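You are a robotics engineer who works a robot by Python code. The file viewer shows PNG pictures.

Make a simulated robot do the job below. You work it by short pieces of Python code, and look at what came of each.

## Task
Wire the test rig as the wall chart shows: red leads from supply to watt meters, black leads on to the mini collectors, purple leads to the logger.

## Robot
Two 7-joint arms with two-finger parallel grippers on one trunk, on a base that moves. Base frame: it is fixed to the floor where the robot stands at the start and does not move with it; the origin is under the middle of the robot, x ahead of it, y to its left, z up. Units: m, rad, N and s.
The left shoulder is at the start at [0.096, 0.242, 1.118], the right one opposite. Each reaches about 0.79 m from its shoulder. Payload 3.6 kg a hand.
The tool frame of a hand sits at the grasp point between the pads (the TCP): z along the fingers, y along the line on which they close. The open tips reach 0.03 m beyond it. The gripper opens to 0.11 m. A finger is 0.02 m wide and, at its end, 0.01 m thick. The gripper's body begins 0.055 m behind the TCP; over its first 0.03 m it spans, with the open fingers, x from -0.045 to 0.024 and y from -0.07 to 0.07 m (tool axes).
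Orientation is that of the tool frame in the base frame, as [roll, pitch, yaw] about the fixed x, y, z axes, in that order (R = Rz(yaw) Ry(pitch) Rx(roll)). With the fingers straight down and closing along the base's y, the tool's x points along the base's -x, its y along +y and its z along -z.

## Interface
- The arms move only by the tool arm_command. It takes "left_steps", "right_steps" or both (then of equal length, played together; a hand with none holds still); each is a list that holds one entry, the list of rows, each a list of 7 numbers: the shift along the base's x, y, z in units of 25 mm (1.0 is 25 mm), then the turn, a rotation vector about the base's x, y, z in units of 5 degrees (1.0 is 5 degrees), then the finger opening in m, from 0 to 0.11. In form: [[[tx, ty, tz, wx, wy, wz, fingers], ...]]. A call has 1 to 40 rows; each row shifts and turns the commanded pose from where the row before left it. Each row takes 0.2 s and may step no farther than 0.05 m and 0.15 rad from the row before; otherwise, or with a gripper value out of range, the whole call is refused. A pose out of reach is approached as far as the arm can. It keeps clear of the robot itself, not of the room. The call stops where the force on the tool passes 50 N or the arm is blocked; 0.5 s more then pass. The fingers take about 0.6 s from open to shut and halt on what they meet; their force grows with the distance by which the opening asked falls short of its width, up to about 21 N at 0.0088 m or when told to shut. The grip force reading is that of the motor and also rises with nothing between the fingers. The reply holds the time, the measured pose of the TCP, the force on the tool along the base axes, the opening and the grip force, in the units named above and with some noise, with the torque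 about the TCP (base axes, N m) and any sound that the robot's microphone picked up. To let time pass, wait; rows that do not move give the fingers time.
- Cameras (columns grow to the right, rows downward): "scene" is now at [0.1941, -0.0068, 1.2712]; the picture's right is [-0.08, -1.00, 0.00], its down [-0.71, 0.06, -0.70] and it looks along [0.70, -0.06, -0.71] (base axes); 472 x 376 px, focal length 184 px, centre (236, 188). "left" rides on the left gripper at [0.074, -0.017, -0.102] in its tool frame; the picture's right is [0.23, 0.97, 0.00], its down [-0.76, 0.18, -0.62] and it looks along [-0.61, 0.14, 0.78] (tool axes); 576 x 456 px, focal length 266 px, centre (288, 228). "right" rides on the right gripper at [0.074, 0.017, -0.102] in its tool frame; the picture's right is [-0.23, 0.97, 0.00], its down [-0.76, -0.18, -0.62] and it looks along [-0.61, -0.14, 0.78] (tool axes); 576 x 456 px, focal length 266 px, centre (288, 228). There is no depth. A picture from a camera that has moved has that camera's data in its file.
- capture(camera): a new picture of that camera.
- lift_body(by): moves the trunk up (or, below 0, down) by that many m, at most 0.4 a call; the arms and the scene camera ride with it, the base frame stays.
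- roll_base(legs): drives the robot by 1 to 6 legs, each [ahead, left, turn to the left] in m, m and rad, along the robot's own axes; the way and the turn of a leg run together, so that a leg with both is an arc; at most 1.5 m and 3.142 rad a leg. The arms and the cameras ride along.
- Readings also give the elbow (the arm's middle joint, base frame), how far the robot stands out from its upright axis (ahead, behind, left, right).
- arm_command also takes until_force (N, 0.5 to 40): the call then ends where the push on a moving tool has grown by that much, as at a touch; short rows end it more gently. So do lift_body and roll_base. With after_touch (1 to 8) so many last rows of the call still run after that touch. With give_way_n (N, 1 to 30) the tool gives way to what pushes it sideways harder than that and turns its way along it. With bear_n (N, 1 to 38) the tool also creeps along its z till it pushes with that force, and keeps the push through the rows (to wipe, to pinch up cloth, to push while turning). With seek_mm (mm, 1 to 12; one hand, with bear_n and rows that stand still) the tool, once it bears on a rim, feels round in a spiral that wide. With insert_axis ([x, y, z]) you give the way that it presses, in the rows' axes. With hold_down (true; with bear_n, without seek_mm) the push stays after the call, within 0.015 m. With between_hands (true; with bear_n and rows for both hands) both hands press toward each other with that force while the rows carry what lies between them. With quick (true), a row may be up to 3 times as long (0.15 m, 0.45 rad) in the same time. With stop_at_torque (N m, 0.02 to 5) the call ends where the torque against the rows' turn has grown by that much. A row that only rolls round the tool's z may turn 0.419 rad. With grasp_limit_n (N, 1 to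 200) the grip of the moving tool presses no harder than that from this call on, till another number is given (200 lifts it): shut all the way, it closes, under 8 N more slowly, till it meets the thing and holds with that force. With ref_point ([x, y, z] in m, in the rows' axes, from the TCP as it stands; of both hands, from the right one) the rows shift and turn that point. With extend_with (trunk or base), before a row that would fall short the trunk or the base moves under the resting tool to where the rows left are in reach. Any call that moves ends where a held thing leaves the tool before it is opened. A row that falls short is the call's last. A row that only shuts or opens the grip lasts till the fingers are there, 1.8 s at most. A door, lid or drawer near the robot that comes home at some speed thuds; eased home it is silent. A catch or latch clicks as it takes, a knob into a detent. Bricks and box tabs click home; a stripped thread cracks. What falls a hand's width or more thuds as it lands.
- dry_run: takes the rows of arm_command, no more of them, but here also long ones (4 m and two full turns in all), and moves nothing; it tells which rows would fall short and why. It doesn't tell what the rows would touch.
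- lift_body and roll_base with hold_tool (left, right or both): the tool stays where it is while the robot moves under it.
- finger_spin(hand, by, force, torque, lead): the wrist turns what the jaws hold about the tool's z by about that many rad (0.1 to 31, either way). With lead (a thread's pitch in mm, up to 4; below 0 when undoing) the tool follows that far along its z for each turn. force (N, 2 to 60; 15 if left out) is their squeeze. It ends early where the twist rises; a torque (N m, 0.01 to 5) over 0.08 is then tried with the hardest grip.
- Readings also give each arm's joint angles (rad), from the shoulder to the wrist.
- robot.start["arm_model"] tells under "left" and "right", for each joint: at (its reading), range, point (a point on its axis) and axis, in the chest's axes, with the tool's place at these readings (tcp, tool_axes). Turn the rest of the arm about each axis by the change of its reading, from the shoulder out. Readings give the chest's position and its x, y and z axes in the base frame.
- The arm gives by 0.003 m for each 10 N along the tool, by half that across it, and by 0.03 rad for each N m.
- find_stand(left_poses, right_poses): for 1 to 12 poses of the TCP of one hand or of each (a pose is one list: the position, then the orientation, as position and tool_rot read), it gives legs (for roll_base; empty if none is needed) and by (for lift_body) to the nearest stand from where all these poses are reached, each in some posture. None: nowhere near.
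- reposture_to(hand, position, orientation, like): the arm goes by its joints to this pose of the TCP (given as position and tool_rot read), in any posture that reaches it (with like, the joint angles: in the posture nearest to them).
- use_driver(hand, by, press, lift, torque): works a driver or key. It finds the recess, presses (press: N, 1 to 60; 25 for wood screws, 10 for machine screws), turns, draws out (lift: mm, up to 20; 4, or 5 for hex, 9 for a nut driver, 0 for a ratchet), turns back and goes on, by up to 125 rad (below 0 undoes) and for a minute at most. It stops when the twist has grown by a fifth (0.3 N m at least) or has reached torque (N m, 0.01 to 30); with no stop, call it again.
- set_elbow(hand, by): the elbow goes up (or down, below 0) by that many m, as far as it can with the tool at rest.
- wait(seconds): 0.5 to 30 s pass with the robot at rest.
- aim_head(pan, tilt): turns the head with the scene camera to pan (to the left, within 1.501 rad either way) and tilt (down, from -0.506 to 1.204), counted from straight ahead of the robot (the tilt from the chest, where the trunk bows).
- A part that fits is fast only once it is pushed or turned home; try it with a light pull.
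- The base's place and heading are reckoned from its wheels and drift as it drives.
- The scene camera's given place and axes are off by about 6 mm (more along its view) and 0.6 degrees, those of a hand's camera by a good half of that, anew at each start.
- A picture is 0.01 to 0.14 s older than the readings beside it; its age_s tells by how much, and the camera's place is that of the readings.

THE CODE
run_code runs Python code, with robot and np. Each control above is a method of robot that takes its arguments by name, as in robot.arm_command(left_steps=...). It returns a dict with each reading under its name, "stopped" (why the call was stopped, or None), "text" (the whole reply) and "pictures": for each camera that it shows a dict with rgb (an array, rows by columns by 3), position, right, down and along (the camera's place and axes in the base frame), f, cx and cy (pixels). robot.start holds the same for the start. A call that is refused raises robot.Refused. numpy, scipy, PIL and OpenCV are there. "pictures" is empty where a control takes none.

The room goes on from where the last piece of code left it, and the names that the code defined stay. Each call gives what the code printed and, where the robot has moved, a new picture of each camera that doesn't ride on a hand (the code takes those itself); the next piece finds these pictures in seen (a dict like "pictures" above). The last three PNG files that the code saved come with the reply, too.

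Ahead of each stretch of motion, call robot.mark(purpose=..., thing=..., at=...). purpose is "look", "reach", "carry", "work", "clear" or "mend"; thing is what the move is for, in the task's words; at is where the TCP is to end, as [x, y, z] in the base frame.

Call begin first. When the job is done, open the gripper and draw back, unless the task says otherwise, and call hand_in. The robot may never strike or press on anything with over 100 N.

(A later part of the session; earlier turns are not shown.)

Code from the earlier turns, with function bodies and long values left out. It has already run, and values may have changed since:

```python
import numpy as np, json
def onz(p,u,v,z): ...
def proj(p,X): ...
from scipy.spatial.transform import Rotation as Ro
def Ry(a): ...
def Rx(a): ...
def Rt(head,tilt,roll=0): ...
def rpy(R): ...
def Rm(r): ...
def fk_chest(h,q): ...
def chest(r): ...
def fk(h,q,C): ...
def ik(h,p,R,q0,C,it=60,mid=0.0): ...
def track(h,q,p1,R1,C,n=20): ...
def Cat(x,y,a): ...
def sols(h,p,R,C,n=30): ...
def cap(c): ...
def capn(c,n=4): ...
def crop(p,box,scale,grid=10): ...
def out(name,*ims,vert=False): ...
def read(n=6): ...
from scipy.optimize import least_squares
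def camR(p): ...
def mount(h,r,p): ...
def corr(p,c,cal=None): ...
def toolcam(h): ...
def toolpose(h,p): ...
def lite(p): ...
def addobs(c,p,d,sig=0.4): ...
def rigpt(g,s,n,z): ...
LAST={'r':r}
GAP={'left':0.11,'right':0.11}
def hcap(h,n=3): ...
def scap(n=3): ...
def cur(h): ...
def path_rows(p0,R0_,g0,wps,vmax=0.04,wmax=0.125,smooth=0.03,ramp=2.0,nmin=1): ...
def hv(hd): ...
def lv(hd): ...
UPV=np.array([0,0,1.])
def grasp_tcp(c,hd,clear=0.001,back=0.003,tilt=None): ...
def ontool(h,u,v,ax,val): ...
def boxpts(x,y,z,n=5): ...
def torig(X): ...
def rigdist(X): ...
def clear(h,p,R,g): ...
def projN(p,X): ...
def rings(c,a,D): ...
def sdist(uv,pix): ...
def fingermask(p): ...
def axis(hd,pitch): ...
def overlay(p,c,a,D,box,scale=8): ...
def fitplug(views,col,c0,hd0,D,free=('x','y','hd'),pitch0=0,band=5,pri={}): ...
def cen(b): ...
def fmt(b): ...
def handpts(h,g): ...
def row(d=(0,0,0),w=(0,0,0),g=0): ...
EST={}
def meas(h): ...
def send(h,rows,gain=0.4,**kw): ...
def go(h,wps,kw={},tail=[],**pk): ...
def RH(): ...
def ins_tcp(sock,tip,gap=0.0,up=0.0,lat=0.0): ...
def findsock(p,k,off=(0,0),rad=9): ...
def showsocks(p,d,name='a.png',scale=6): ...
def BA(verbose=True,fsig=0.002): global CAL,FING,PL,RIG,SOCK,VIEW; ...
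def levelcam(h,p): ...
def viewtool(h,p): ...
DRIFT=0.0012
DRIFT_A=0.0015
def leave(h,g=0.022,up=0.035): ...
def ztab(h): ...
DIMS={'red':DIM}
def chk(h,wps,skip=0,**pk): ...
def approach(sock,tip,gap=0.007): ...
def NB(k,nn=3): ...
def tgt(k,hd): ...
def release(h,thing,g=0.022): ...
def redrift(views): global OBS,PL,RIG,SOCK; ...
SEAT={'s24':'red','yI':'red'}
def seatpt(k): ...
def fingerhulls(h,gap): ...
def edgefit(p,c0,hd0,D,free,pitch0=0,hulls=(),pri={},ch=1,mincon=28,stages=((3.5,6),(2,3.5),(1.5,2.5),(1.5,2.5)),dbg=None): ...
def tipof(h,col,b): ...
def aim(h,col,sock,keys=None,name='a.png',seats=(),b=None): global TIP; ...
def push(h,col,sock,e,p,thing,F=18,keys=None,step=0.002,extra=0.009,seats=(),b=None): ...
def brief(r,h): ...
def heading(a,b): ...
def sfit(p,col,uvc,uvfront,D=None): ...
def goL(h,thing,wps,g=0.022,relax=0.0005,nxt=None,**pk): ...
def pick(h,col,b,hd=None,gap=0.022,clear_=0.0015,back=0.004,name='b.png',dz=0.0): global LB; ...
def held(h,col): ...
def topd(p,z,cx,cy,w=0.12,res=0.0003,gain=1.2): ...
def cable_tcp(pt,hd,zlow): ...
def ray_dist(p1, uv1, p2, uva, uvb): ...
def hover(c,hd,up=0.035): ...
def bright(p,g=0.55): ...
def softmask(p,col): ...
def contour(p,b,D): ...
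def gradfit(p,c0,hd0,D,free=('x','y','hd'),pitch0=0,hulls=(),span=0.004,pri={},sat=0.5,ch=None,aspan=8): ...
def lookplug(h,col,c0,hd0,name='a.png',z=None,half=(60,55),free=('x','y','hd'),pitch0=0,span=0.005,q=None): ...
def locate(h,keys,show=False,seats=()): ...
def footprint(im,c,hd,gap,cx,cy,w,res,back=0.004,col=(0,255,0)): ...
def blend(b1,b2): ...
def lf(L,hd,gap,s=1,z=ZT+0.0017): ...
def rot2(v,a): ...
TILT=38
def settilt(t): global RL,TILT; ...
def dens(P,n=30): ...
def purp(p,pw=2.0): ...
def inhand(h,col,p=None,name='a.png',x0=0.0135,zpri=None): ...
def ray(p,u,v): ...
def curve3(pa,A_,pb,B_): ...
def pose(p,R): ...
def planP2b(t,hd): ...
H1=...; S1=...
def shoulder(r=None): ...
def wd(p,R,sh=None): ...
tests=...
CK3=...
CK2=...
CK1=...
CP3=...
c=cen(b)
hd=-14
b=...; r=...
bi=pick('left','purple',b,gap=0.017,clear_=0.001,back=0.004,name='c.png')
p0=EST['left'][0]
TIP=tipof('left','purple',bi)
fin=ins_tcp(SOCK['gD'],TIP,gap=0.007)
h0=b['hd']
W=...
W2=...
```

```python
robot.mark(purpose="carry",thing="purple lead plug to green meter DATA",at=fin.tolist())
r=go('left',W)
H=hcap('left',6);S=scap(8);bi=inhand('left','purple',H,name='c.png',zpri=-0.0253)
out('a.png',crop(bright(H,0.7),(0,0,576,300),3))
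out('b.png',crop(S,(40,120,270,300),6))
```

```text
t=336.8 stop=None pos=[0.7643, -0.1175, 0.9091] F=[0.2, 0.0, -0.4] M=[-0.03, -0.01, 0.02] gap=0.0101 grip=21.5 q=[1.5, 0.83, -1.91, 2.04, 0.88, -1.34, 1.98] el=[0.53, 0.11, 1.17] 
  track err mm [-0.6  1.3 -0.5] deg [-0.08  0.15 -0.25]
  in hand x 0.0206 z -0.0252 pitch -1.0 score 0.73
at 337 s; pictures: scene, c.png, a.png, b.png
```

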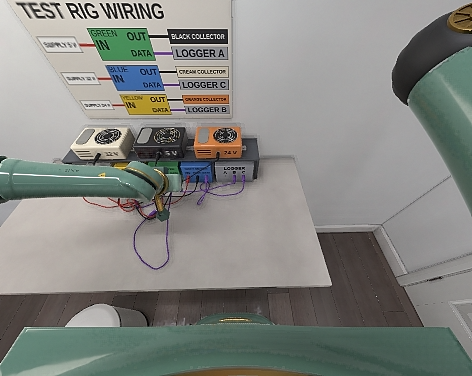

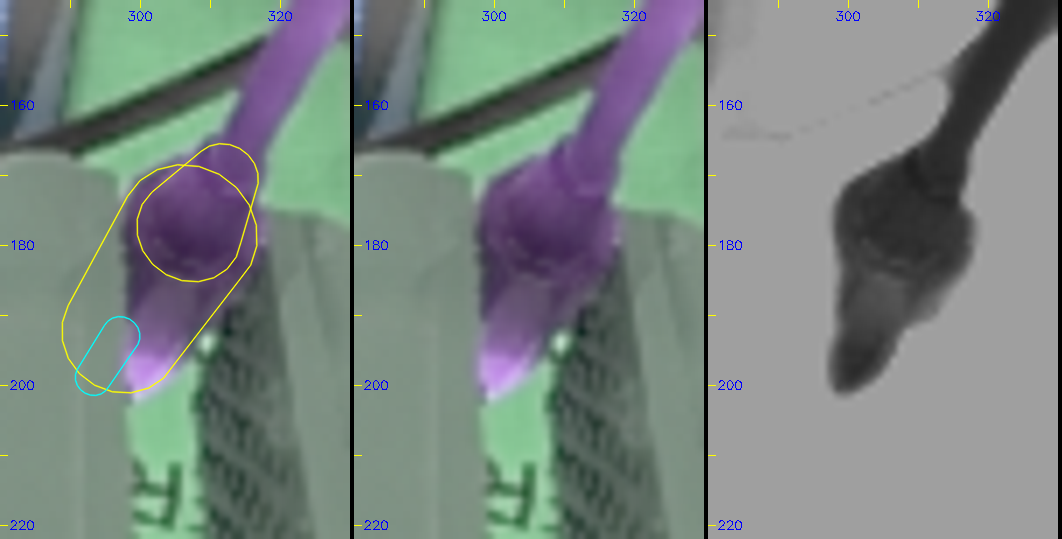

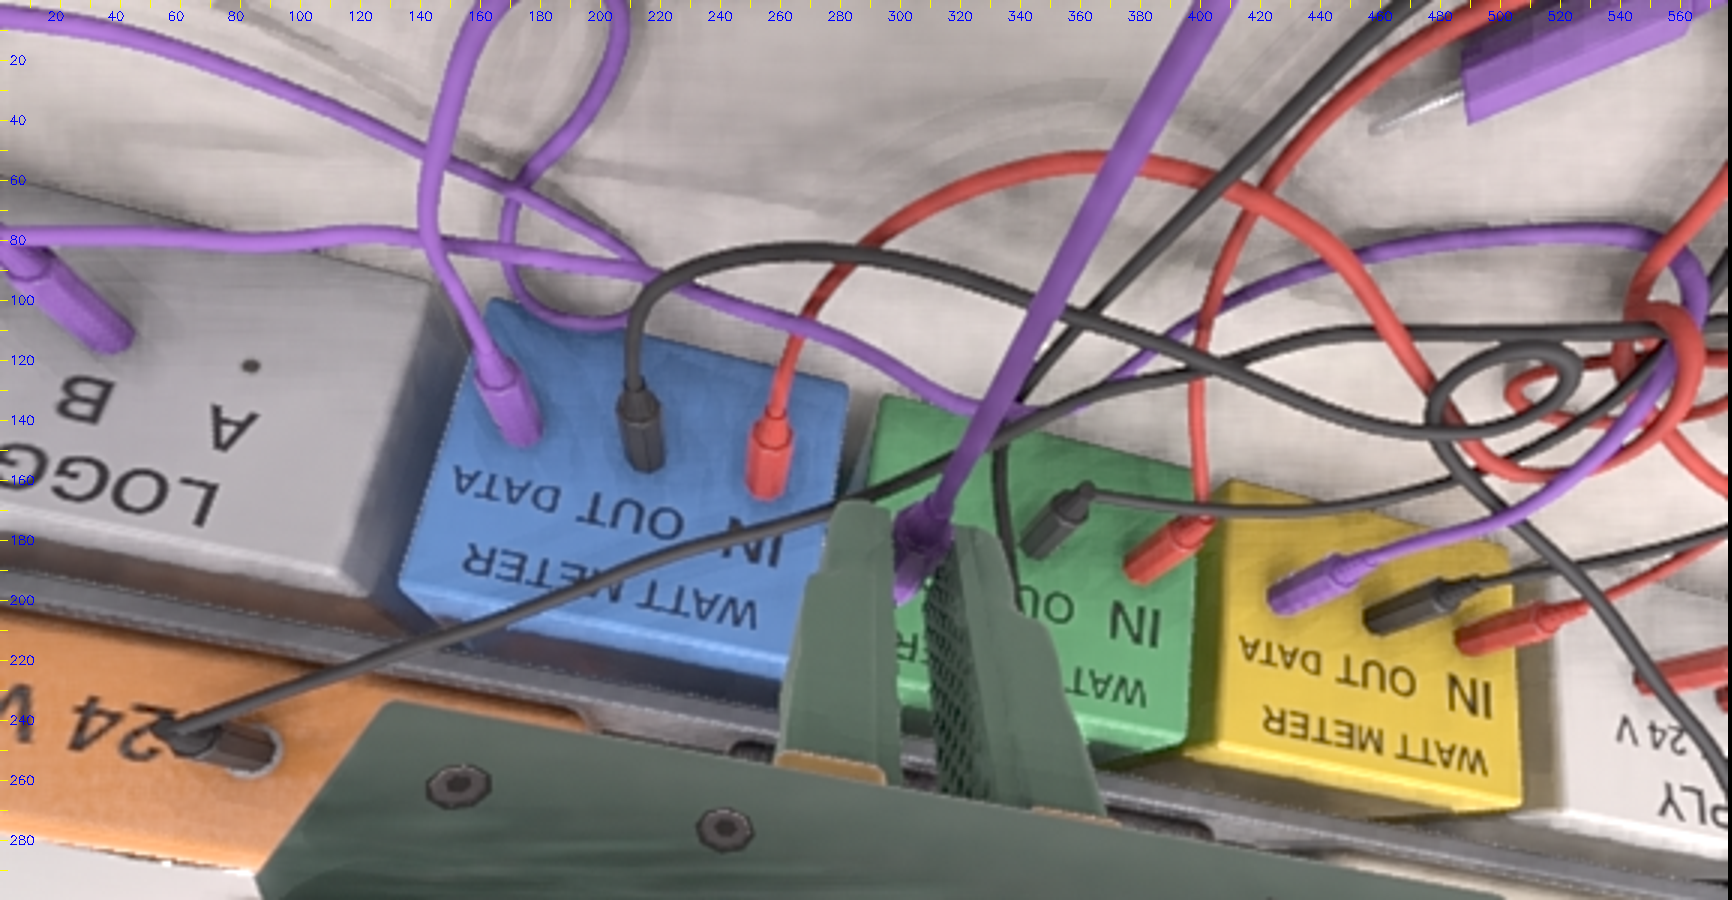

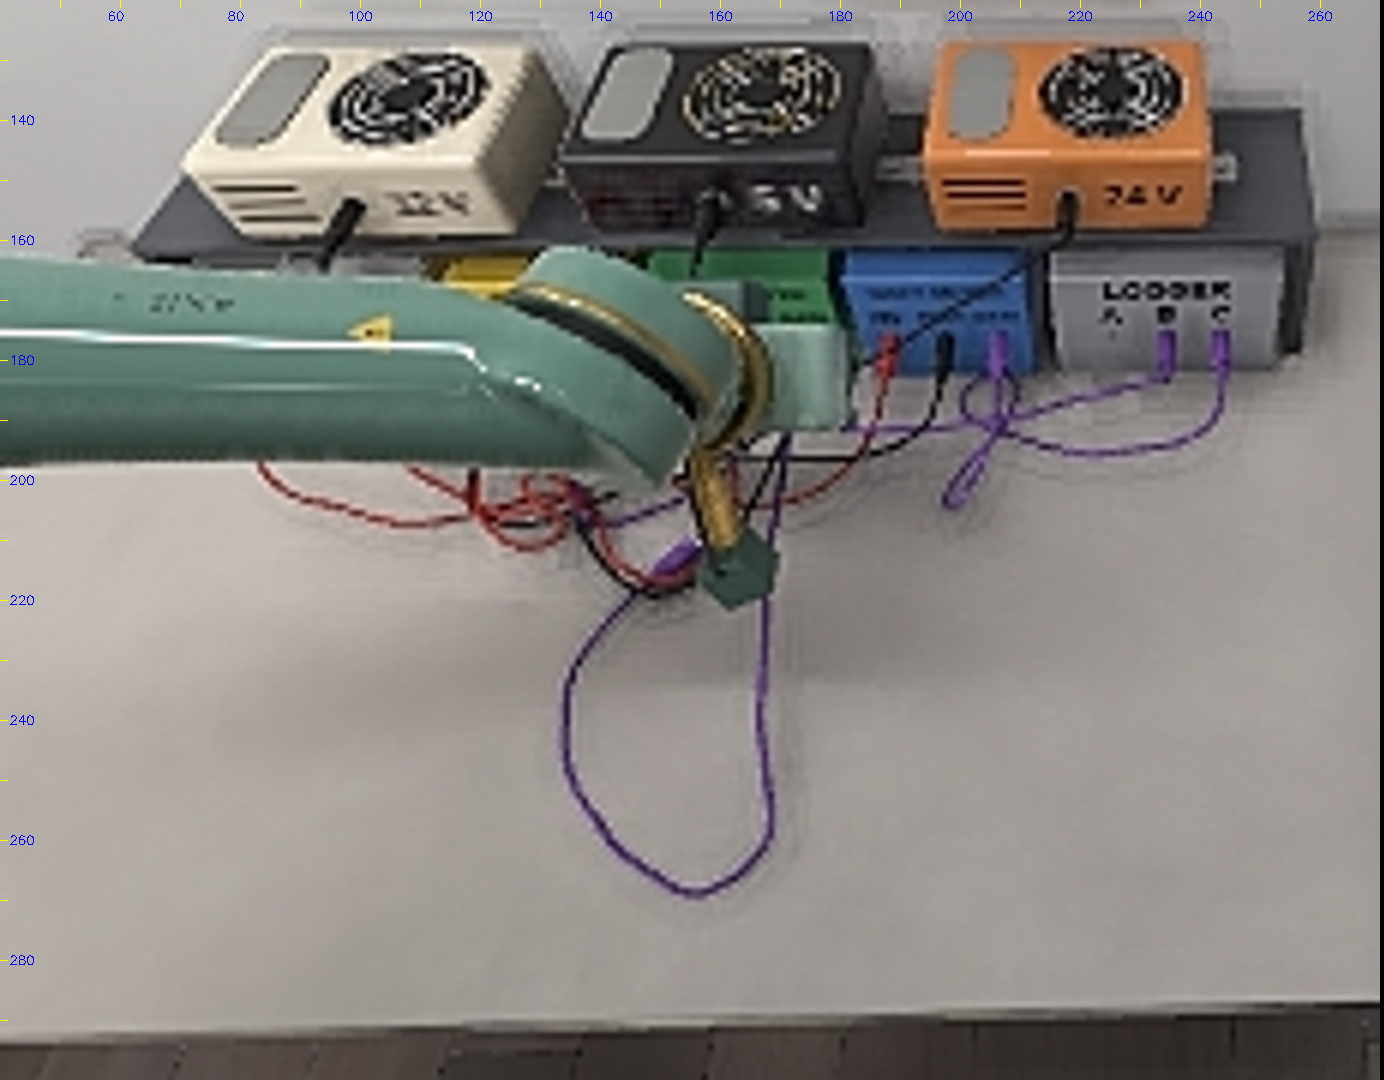

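```python
def inhand2(h,col,p,x0,z0,sx=0.001,sz=0.0007,name='c.png'):
    Hl=levelcam(h,p);D=DIMS[col]
    b=gradfit(purp(Hl),[x0,0,z0],0,D,free=('x','z','pitch'),hulls=fingerhulls(h,LAST['r'][h+'_finger_gap']),span=0.002,pri={'pitch':4,'z':sz,'x':sx},ch=1,aspan=4)
    b['pitch']-=0.6
    print('  in hand x %.4f z %.4f pitch %.1f score %.2f'%(b['x'],b['z'],b['pitch'],b['score']),'tip',np.round(tipof(h,col,b),4))
    box=(280,145,330,222);Hb_=dict(Hl,rgb=255*(Hl['rgb']/160)**0.6)
    b['im']=[overlay(Hb_,cen(b),axis(0,b['pitch']),D,box,10),crop(Hb_,box,10)]
    if name: out(name,*b['im'])
    return b
for x0,sx in ((0.0176,0.0003),(0.0206,0.0003),(0.0188,0.0005)): bi=inhand2('left','purple',H,x0,-0.0253,sx=sx,sz=0.002)
CK3=curve3(H,[(338,200),(333,170),(334,150),(343,130),(365,103)],S1,[(139,143),(138,148),(139,156),(146,164),(154,173),(158,180),(156,190),(151,200)])
CK2=curve3(H,[(160,208),(230,180),(280,167),(320,152),(360,134),(400,123)],S1,[(214,143),(197,155),(180,165),(168,172.5),(158,180),(148,186),(138,191),(128,194.5),(118,197)])
for n_,C in (('K3',CK3),('K2',CK2)):
    print(n_,'(s,n,z) rel gD mm');print(np.c_[np.round((torig(C[:,:3])-torig(SOCK['gD']))*1000),np.round(C[:,3],1)])
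p=locate('left',['lA'],seats=['bO','bI','gO','gI','yO'])
```

```text
in hand x 0.0177 z -0.0245 pitch -2.5 score 0.67 tip [ 0.0452  0.0004 -0.0256]
  in hand x 0.0206 z -0.0252 pitch -1.0 score 0.73 tip [ 0.0481  0.0004 -0.0257]
  in hand x 0.0189 z -0.0248 pitch -1.5 score 0.71 tip [ 0.0465  0.0004 -0.0254]
K3 (s,n,z) rel gD mm
[[ 10.  -59.   45.    0.1]
 [  2.  -65.   28.    0.1]
 [  1.  -66.   15.    0.1]
 [  6.  -66.   -1.    0. ]
 [ 25.  -53.  -39.    0.3]]
K2 (s,n,z) rel gD mm
[[-97.  -48.   70.    0.1]
 [-61.  -42.   40.    0.1]
 [-31.  -64.   34.    0.1]
 [-10.  -79.   26.    0.1]
 [ 15.  -73.    4.    0. ]
 [ 37.  -81.   -5.    0. ]]
  located by ['lA', 'bO', 'gO', 'gI', 'yO'] shift mm [ 0.  -0.3 -0.6] mrad [-0.6  0.2  0. ] res px [ 0.   0.  -0.1 -0.1 -0.1  0.   0.2  0.1 -0.2 -0.3]
at 337 s; pictures: c.png
```

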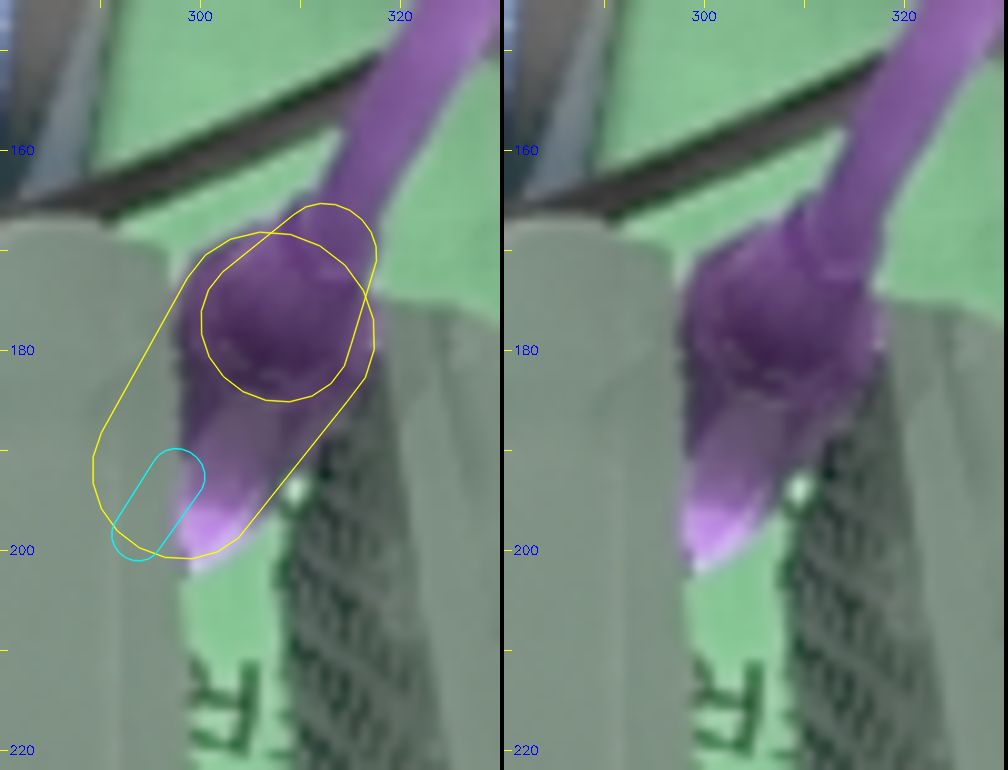

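```python
bi['x']=0.0192;bi['z']=-0.0249;bi['pitch']=-0.5
TIP=tipof('left','purple',bi);fin=ins_tcp(SOCK['gD'],TIP,gap=0.006)
W2=[(ins_tcp(SOCK['gD'],TIP,gap=0.012,up=0.036,lat=-0.01),Rt(RH(),TILT),0,0.012),(ins_tcp(SOCK['gD'],TIP,gap=0.007,up=0.015,lat=-0.002),Rt(RH(),TILT),0,0.01),(fin,Rt(RH(),TILT),0,0.008)]
r=go('left',W2,kw=dict(until_force=5))
K=['lA'];SE=['bO','bI','gI','yO','yI']
e,p=aim('left','purple','gD',keys=K,seats=SE,b=bi)
out('b.png',crop(bright(p,0.7),(0,0,576,300),3))
```

```text
t=340.4 stop=None pos=[0.8019, -0.0973, 0.8635] F=[0.7, 0.2, 1.3] M=[0.0, 0.02, -0.05] gap=0.0101 grip=20.7 q=[1.43, 0.78, -1.93, 1.8, 0.78, -1.13, 1.87] el=[0.54, 0.1, 1.15] 
  track err mm [ 0.5 -1.5 -0.1] deg [-0.05  0.04 -0.25]
  located by ['bO', 'yO', 'yI'] shift mm [-0.   1.3  0.6] mrad [ 0.2 -0.2  0.4] res px [ 0.1  0.1 -0.  -0.1  0.1  0.2]
  in hand x 0.0207 z -0.0252 pitch -1.3 score 0.70
  tip - socket (s,n,z) mm [-1.08 -6.09 -0.62] pitch -0.6 yaw -0.2
at 340 s; pictures: scene, a.png, b.png
```

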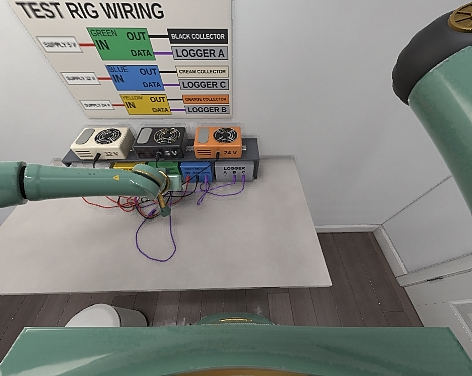

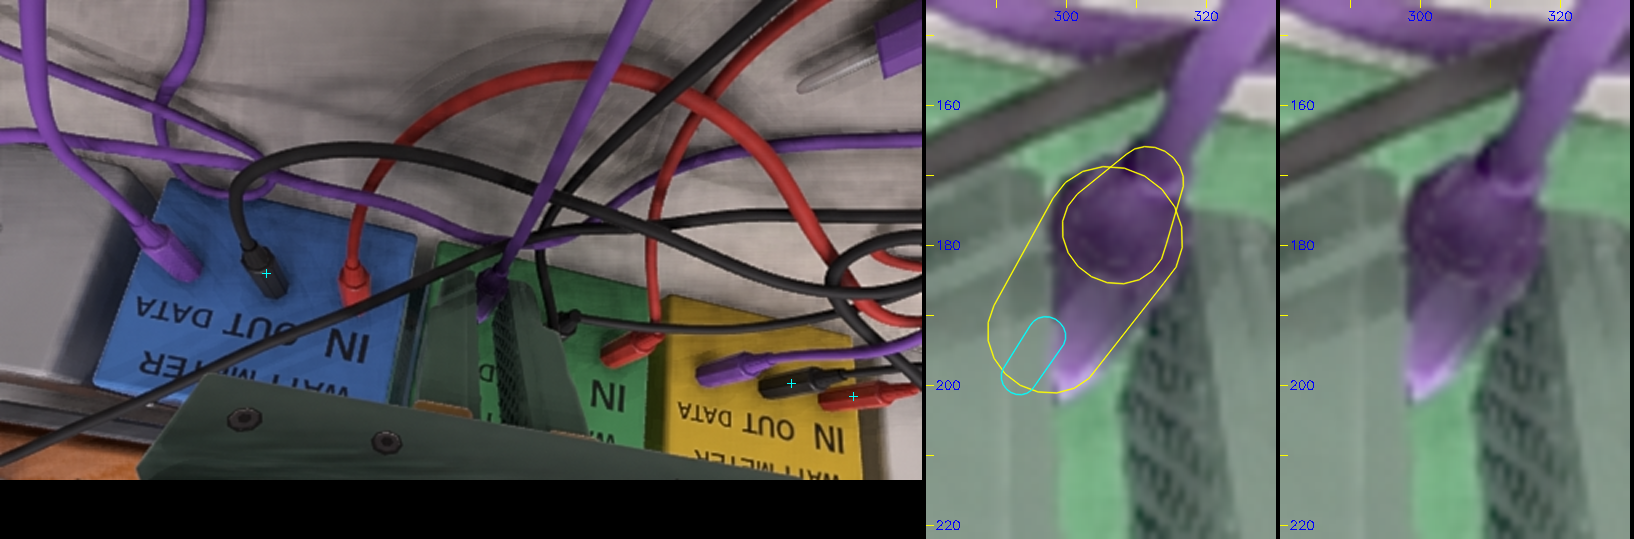

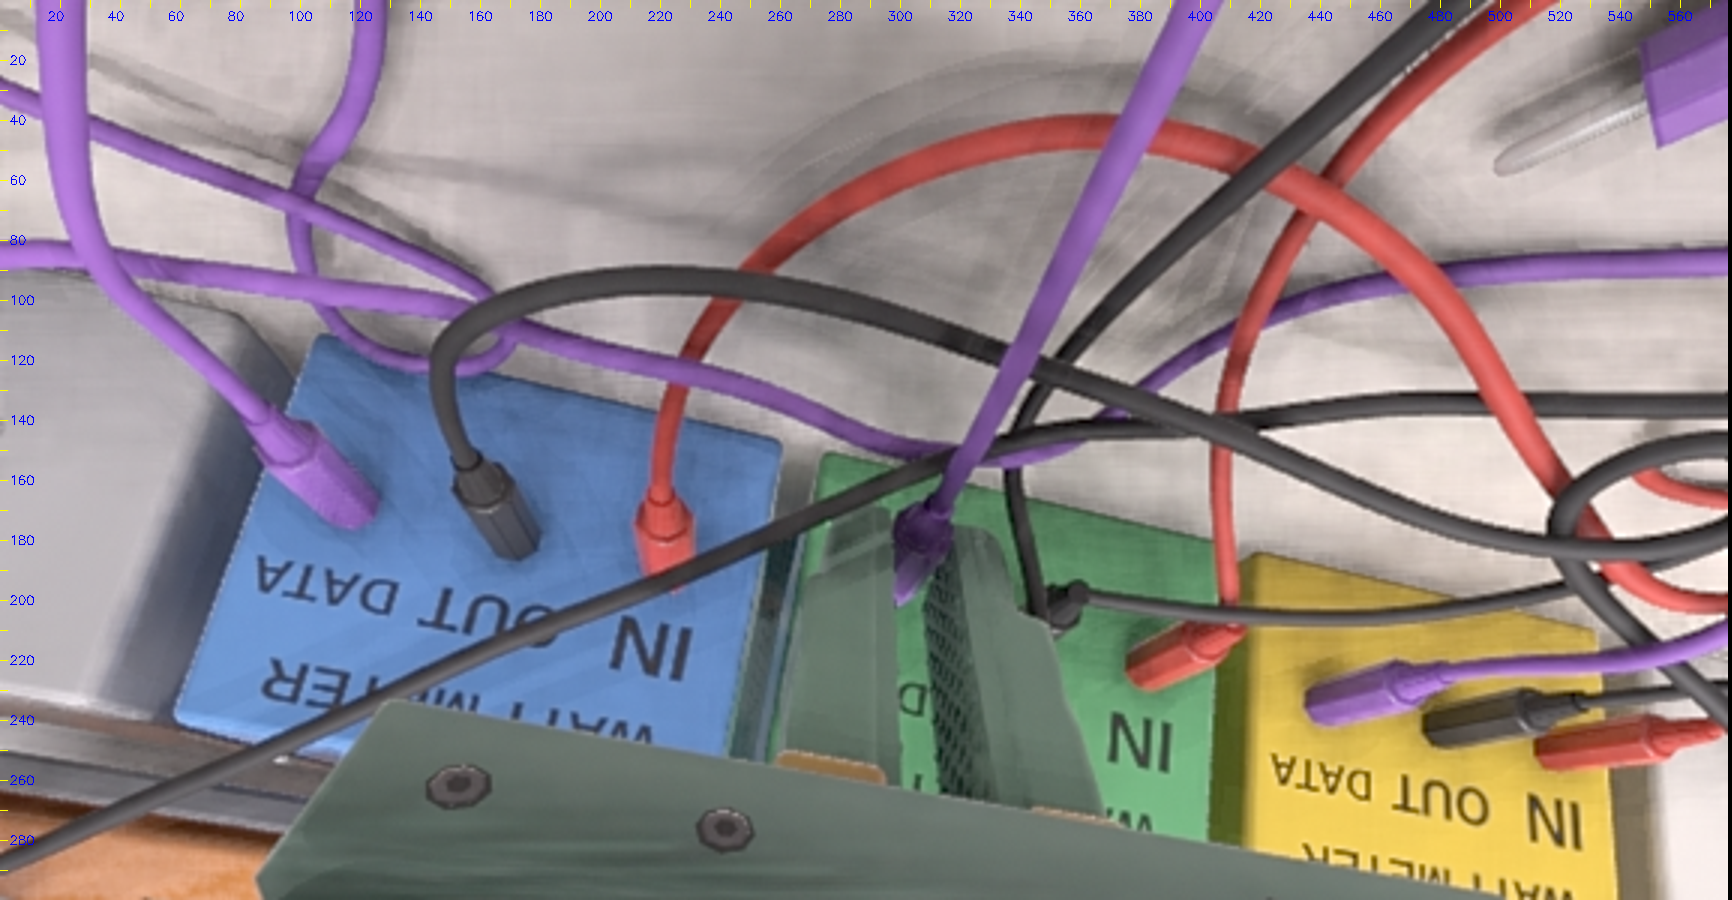

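```python
def redn(p):
    im=np.asarray(p['rgb'],float);ra=(im[...,1]+8)/(im[...,0]+8)
    return dict(p,rgb=np.repeat(np.clip(150*np.minimum(ra,0.85)**2/0.72,0,255)[...,None],3,2))
def locate(h,keys,show=False,seats=()):
    p=hcap(h,5);d={};X={};sg={};PC={'black':p,'purple':purp(p),'red':redn(p)}
    for k in keys:
        f=findsock(p,k)
        if f is not None and f[1]>12: d[k]=f[0];X[k]=SOCK[k];sg[k]=0.3
    for k in seats:
        b=gradfit(PC[SEAT[k]],seatpt(k),RH(),DIMS[SEAT[k]],free=('y','z'),span=0.003)
        if b['score']>0.5: d[k]=proj(p,cen(b));X[k]=seatpt(k);sg[k]=0.5
    raw=p['raw'];Rc=camR(raw)
    def cam(v):
        q=dict(raw);q['position']=raw['position']+v[:3];q['right'],q['down'],q['along']=(Ro.from_rotvec(v[3:]).as_matrix()@Rc).T;return q
    def res(v):
        q=corr(cam(v),h);return np.concatenate([(proj(q,X[k])-d[k])/sg[k] for k in d]+[v/np.array([DRIFT]*2+[0.001,0.0015,0.0015,DRIFT_A])])
    so=least_squares(res,np.zeros(6),x_scale=0.001,loss='soft_l1',f_scale=2);v=so.x
    print('  located by',list(d),'shift mm',np.round(v[:3]*1000,1),'mrad',np.round(v[3:]*1000,1),'res px',np.round(so.fun[:-6]*np.repeat([sg[k] for k in d],2),1))
    p['vp'],p['vR']=toolpose(h,cam(v));p['d']=d;p['v']=v
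    return p
K=[];SE=['bD','bO','bI','gI','yD','yO','yI']
e,p=aim('left','purple','gD',keys=K,seats=SE,b=bi)
```

```text
located by ['bD', 'bO', 'bI', 'gI', 'yD', 'yO', 'yI'] shift mm [0.4 1.3 0.3] mrad [-0.5 -0.2  1. ] res px [ 0.4 -0.2 -0.2  0.1 -0.3  1.2  0.3 -0.8 -0.2 -0.5  0.3  0.3 -0.1  0.1]
  in hand x 0.0206 z -0.0252 pitch -1.2 score 0.71
  tip - socket (s,n,z) mm [-1.07 -5.72 -0.88] pitch -0.6 yaw -0.2
at 340 s; pictures: a.png
```

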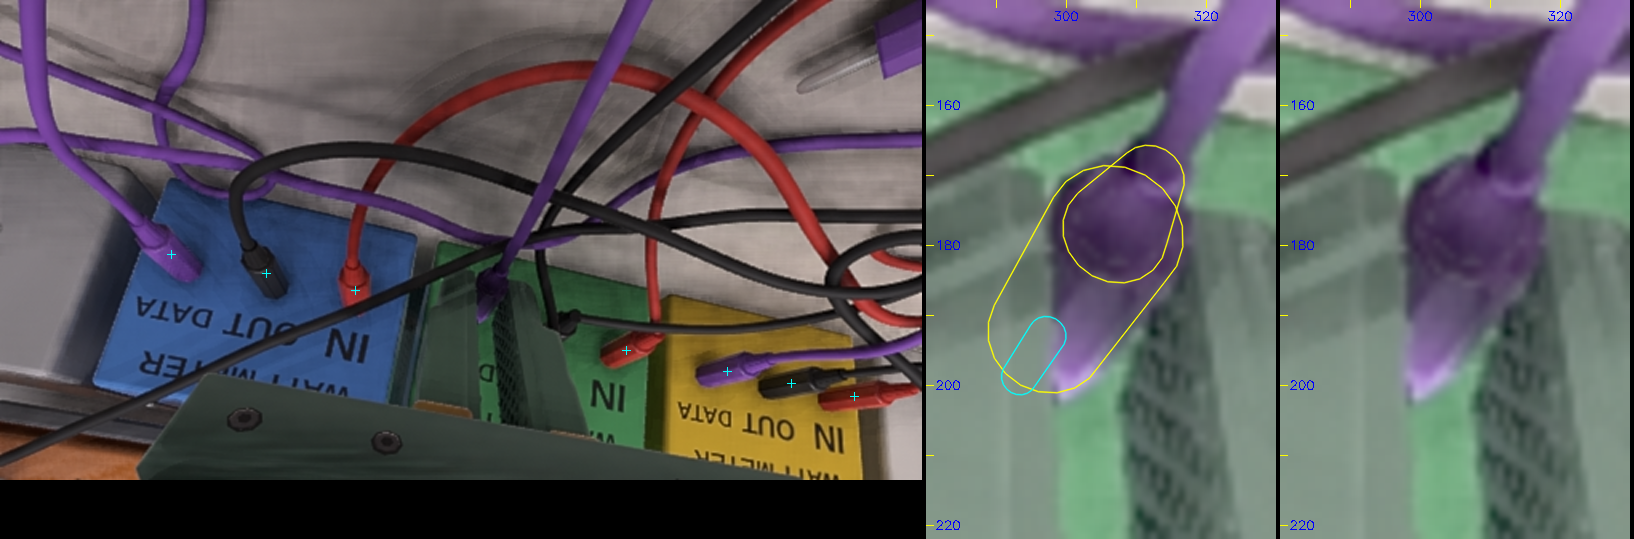

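```python
r,e2,p=push('left','purple','gD',e,p,"purple lead plug into green meter DATA",keys=K,seats=SE,F=16,extra=0.012,b=bi)
S=scap(10);out('b.png',crop(S,(100,170,200,280),9))
```

```text
t=344.2 stop=stopped in row 17 (left hand): the force on the tool changed by as much as was asked; the commanded pose now l pos=[0.8213, -0.094, 0.8649] F=[-3.6, 1.5, 2.0] M=[0.04, 0.07, 0.04] gap=0.0100 grip=21.0 q=[1.43, 0.74, -1.91, 1.71, 0.83, -1.08, 1.8] el=[0.55, 0.09, 1.15] ['heard: snap']
  located by ['bD', 'bO', 'bI', 'gI', 'yD', 'yO', 'yI'] shift mm [ 1.2 -0.1 -0.9] mrad [-0.6  0.1  0.1] res px [ 0.4 -0.3 -0.4 -0.1 -0.1  2.4  0.3 -0.8 -0.3 -0.6  0.4  0.3 -0.3  0.1]
  in hand x 0.0188 z -0.0246 pitch -0.4 score 0.67
  tip - socket (s,n,z) mm [ 0.1  15.01 -0.55] pitch -1.0 yaw 0.1
at 344 s; pictures: scene, a.png, b.png
```

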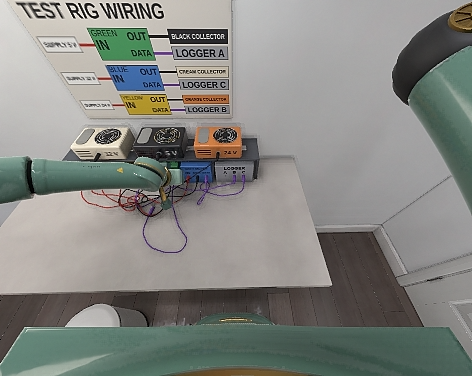

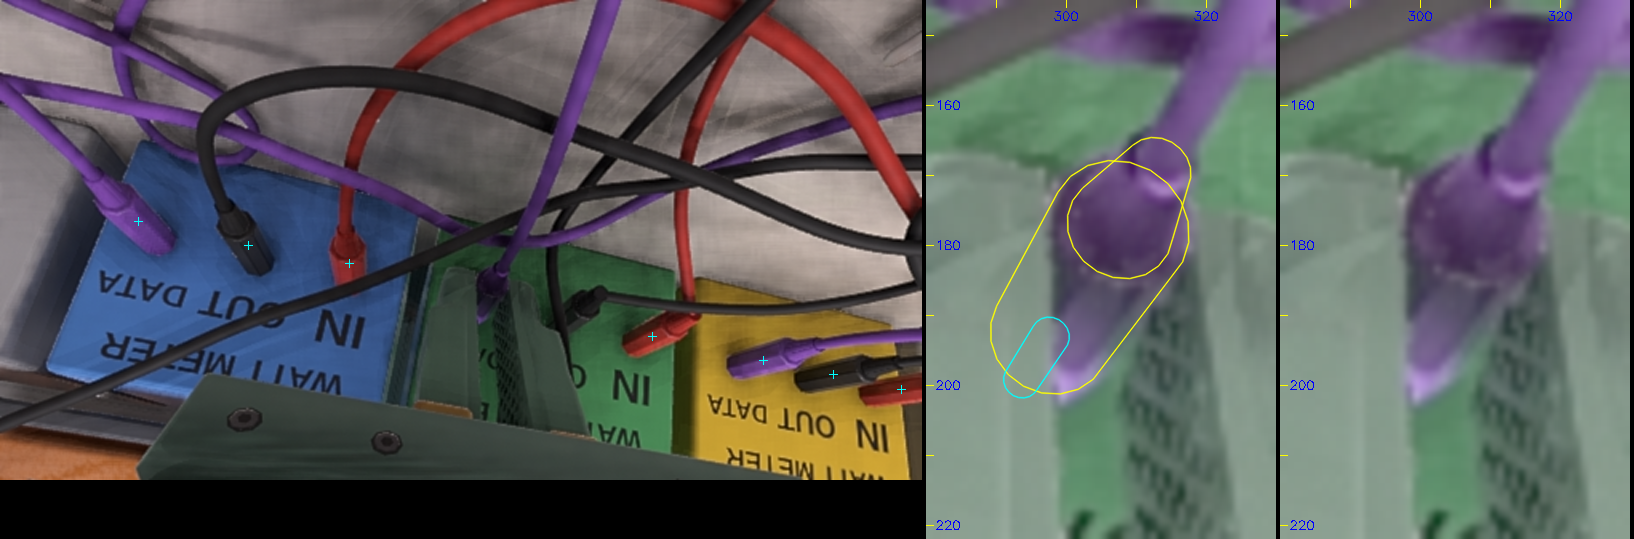

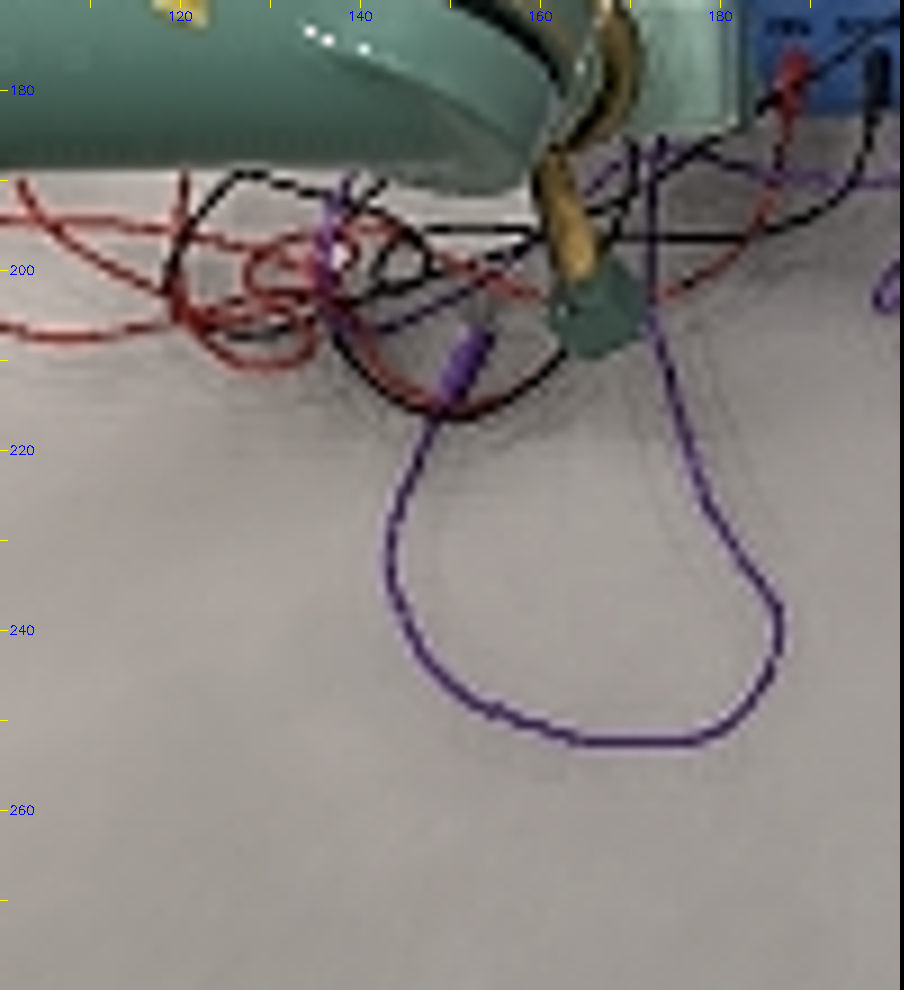

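```python
bP1a=sfit(S,'purple',(151.8,210.5),(155,204))
c=cen(bP1a);hd=bP1a['hd'];LB=0.025
p0,R0_=EST['left'];n=hv(RH())
W=[(p0+UPV*0.03-n*0.016,R0_,0.018,0.02),(p0+UPV*0.055-n*0.05-lv(RH())*0.008,R0_,0.018,0.025),(p0+UPV*0.055-n*0.10,Rt(0,TILT),0.018,0.03),(hover(c,hd,0.04)-hv(hd)*0.02,Rt(hd,TILT),0.018,0.025)]
GAP['left']=0.018;ok=chk('left',W,skip=2);GAP['left']=0.0
print([round(wd(w[0],w[1]),3) for w in W])
if ok:
    r=goL('left',"purple lead plug in green meter DATA",W,g=0.018,nxt=("purple lead plug",grasp_tcp(c,hd)))
    b,q=lookplug('left','purple',c,hd)
    S=scap(8)
    im=topd(bright(q,0.7),0.804,0.69,-0.035,0.06,0.00015,1.0);footprint(im,cen(b),b['hd'],0.018,0.69,-0.035,0.06,0.00015);out('b.png',im,crop(bright(q,0.7),(200,20,440,220),4))
    out('c.png',crop(S,(60,120,270,280),6))
```

```text
scene fit [ 0.7244 -0.0374  0.804 ] hd -3.7 (-4.1) rms 0.26 rig [ 0.032 -0.123]
rows 11 | body-rig [50, 58, 71, 91, 116, 139, 152, 161, 164, 166, 167] | finger-rig [8, 16, 29, 48, 73, 97, 112, 120, 129, 135, 137] | table [0.0778 0.0377] | every row is in reach
[np.float64(0.409), np.float64(0.368), np.float64(0.322), np.float64(0.329)]
t=345.4 stop=None pos=[0.8219, -0.0929, 0.8631] F=[-0.5, -0.5, -0.5] M=[0.0, 0.0, 0.04] gap=0.0186 grip=0.0 q=[1.43, 0.74, -1.91, 1.72, 0.81, -1.08, 1.81] el=[0.55, 0.09, 1.15] 
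  track err mm [ 1.3  1.  -0.6] deg [ 0.05 -0.46 -0.05]
t=348.1 stop=None pos=[0.682, -0.0349, 0.8686] F=[0.0, -0.4, 1.4] M=[0.0, 0.04, 0.0] gap=0.0186 grip=0.0 q=[1.35, 1.21, -1.98, 2.18, 0.49, -0.99, 1.72] el=[0.42, 0.18, 1.17] 
  track err mm [ 1.6 -0.2 -0.6] deg [ 0.26 -0.35  0.01]
  plug [ 0.7247 -0.034   0.804 ] hd -5.0 pitch 0.0 rms 0.32 score 0.00
at 348 s; pictures: scene, a.png, b.png, c.png
```

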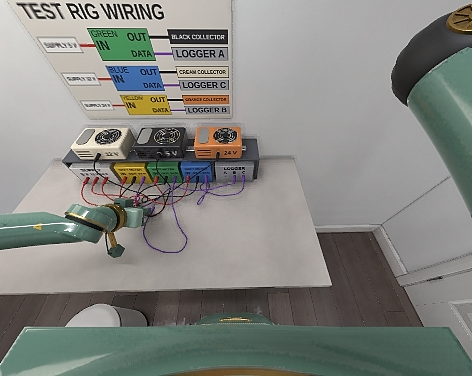

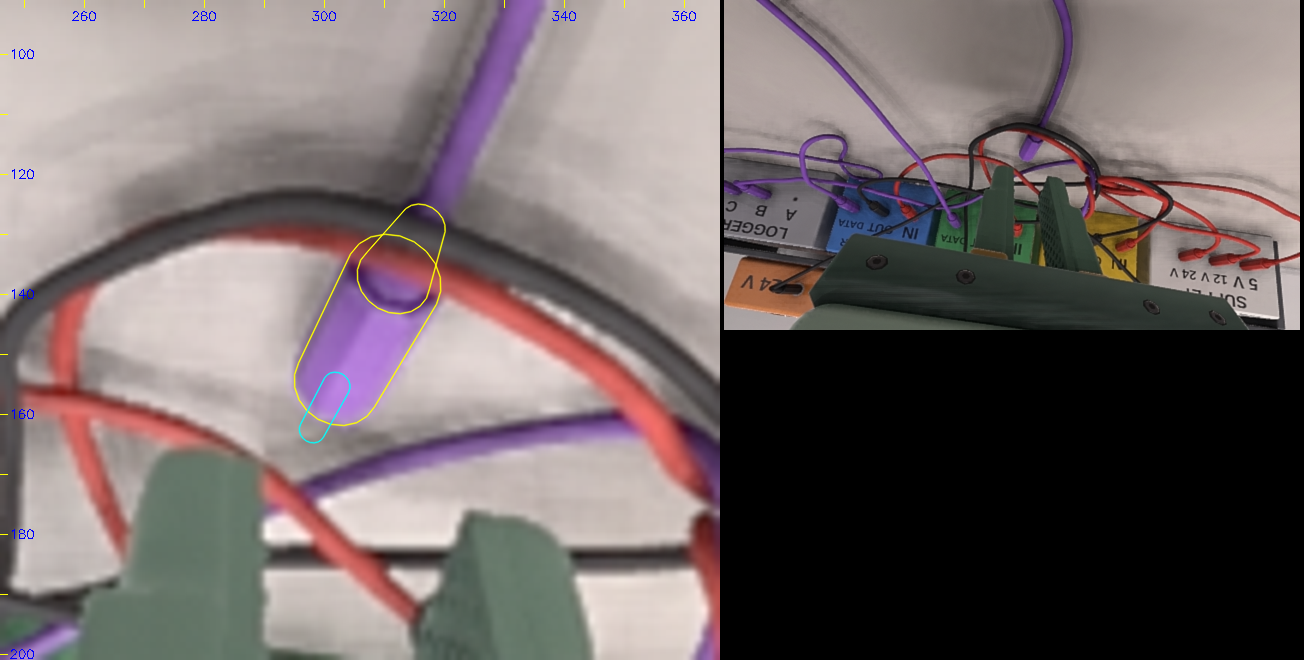

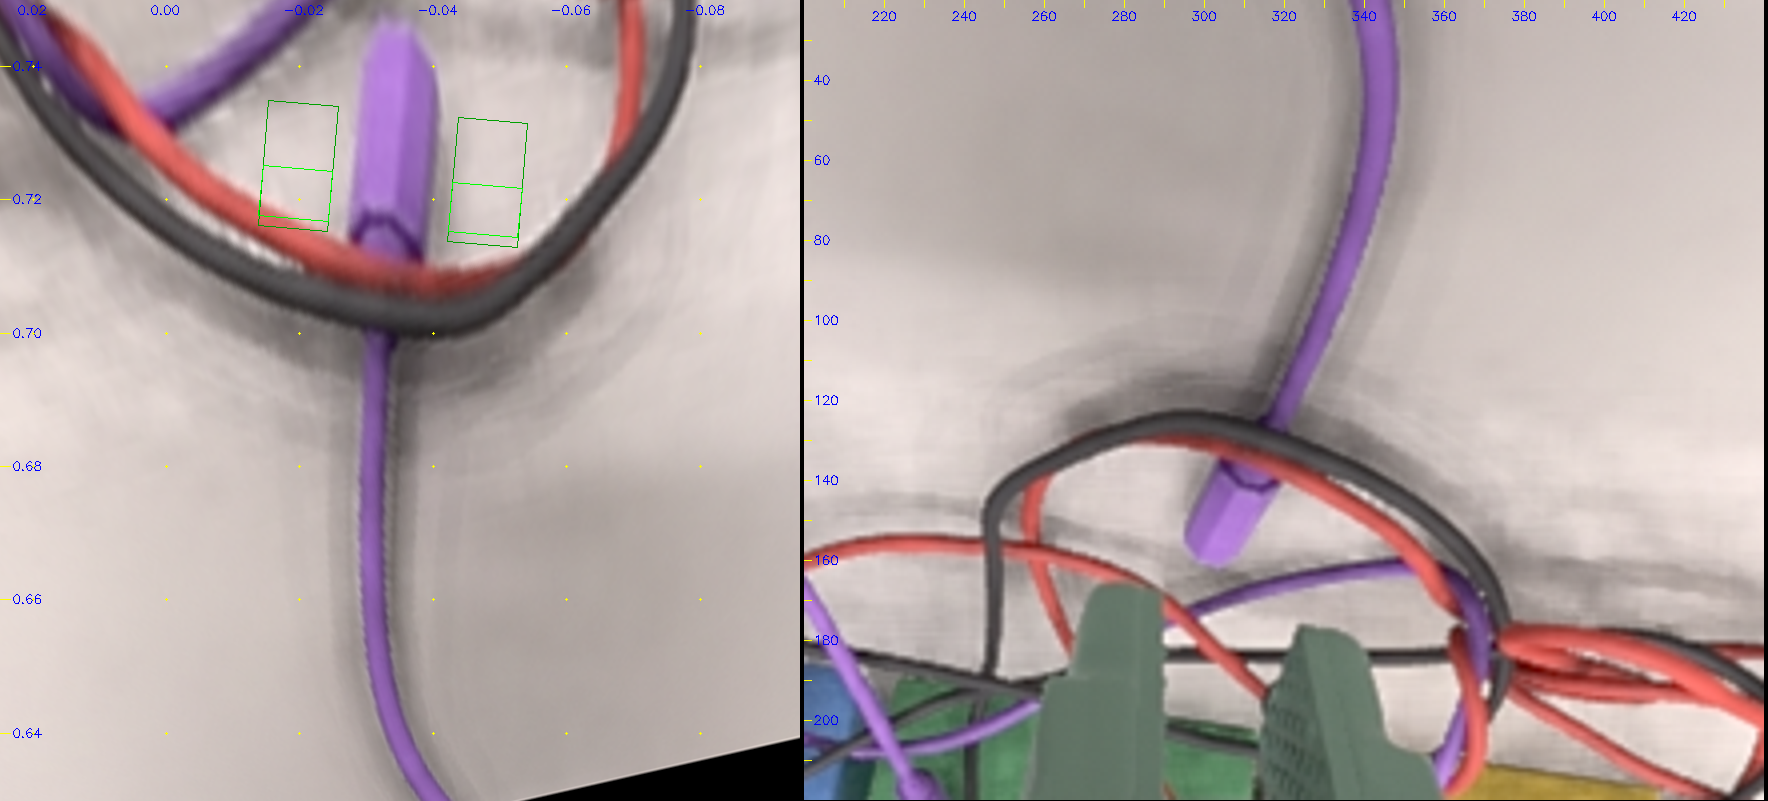

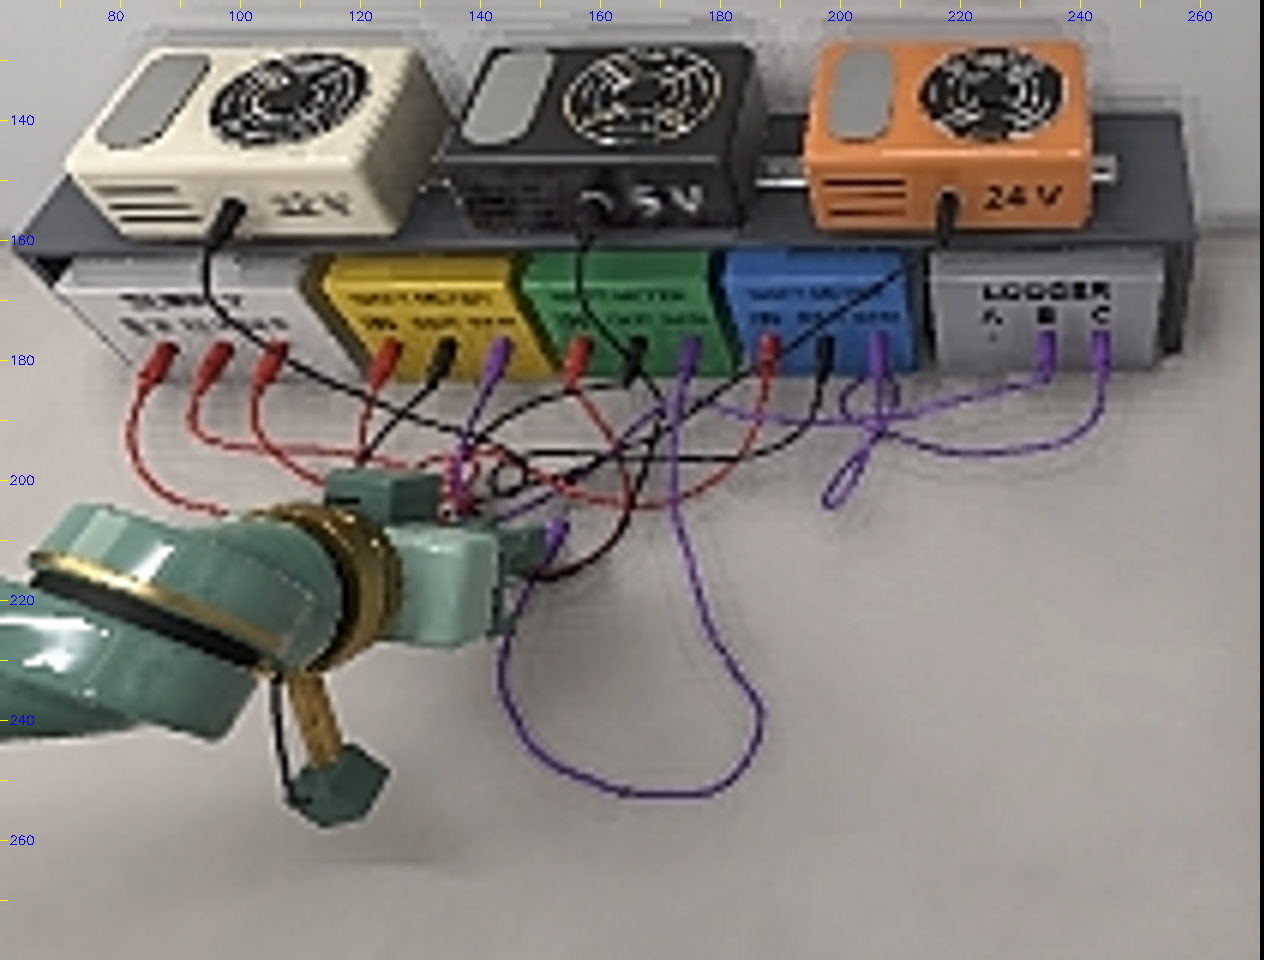

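```python
pts=[onz(q,u,v,0.8015) for u,v in ((331,92),(335,82),(339,70))];print(np.round(pts,4))
pt=np.array([0.676,np.interp(0.676,[p_[0] for p_ in pts][::-1],[p_[1] for p_ in pts][::-1])]);hd=-2
g=cable_tcp(pt,hd,0.7994);R=Rt(hd,TILT)
W=[(g+UPV*0.012,R,0.013,0.02),(g,R,0.013,0.008)]
gp=g-hv(hd)*0.075+UPV*0.002
print(np.round(g,4),wd(gp,R),wd(gp+UPV*0.03+hv(hd)*0.035,R));ok=chk('left',W+[(gp,R,0.003)])
robot.mark(purpose="reach",thing="purple lead cable",at=g.tolist())
r=go('left',W,tail=[row(g=0.006),row(g=0),row(g=0)])
H=hcap('left',4);out('a.png',crop(bright(H,0.7),(220,100,420,260),5))
```

```text
[[ 0.6725 -0.0311  0.8015]
 [ 0.6655 -0.031   0.8015]
 [ 0.6581 -0.0313  0.8015]]
[ 0.6624 -0.0307  0.8292] 0.2995659171322915 0.29562276724660724
rows 8 | body-rig [167, 171, 176, 180, 193, 222, 245, 252] | finger-rig [139, 145, 152, 157, 171, 200, 223, 230] | table [0.041  0.0021] | every row is in reach
t=350.6 stop=None pos=[0.6629, -0.0322, 0.8303] F=[-1.1, 0.4, 1.1] M=[-0.04, -0.06, -0.02] gap=0.0026 grip=21.3 q=[1.26, 1.18, -2.02, 2.14, 0.32, -0.99, 1.88] el=[0.43, 0.17, 1.15] 
  track err mm [-0.  -0.5  0.9] deg [ 0.34 -0.31  0.16]
at 351 s; pictures: scene, a.png
```

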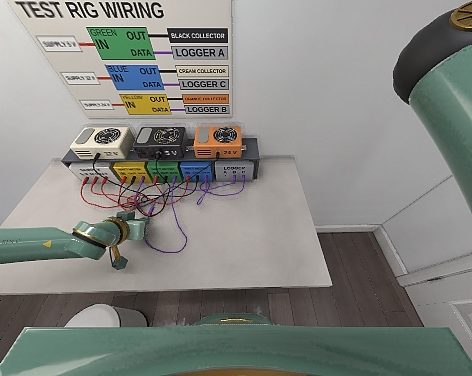

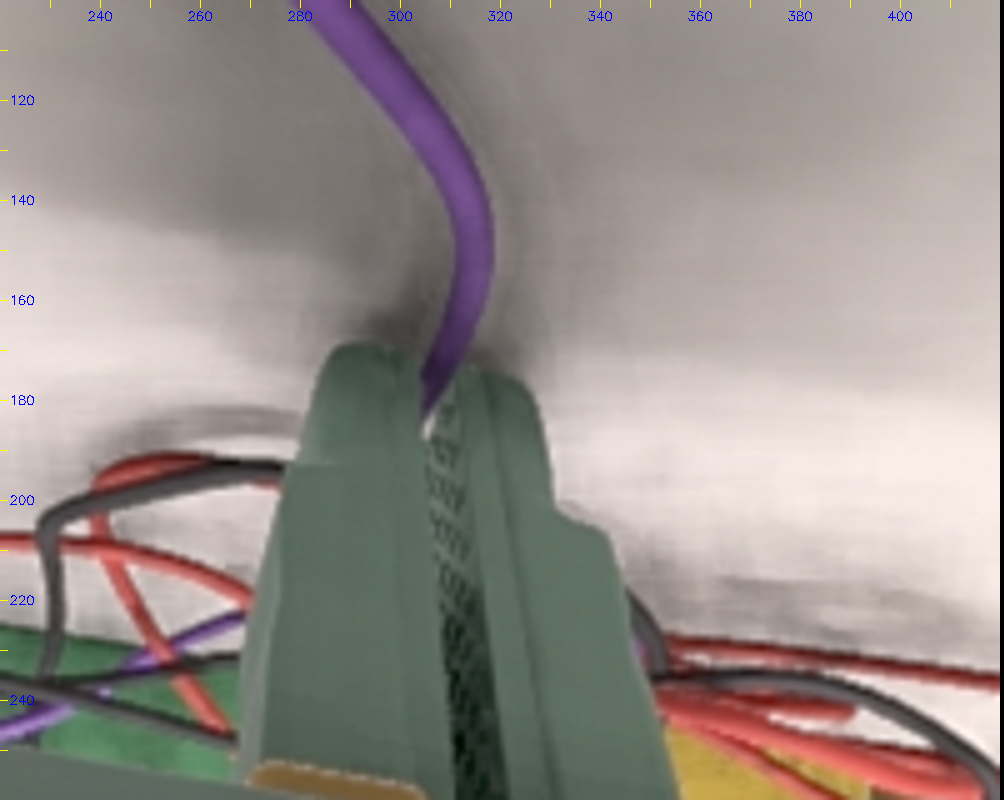

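```python
robot.mark(purpose="work",thing="purple lead, drawn out from under the other leads",at=gp.tolist())
r=go('left',[(gp,R,0,0.012)],kw=dict(until_force=4))
S=scap(8);out('b.png',crop(S,(100,170,210,290),8))
print(r['stopped'])
```

```text
t=354.2 stop=None pos=[0.5889, -0.0277, 0.8295] F=[-0.1, -0.9, -0.6] M=[0.01, 0.0, 0.0] gap=0.0026 grip=21.0 q=[1.11, 1.33, -2.04, 2.3, 0.1, -1.05, 1.98] el=[0.37, 0.19, 1.16] 
  track err mm [ 1.5  0.  -1.8] deg [-0.16 -0.33  0.09]
None
at 354 s; pictures: scene, b.png
```

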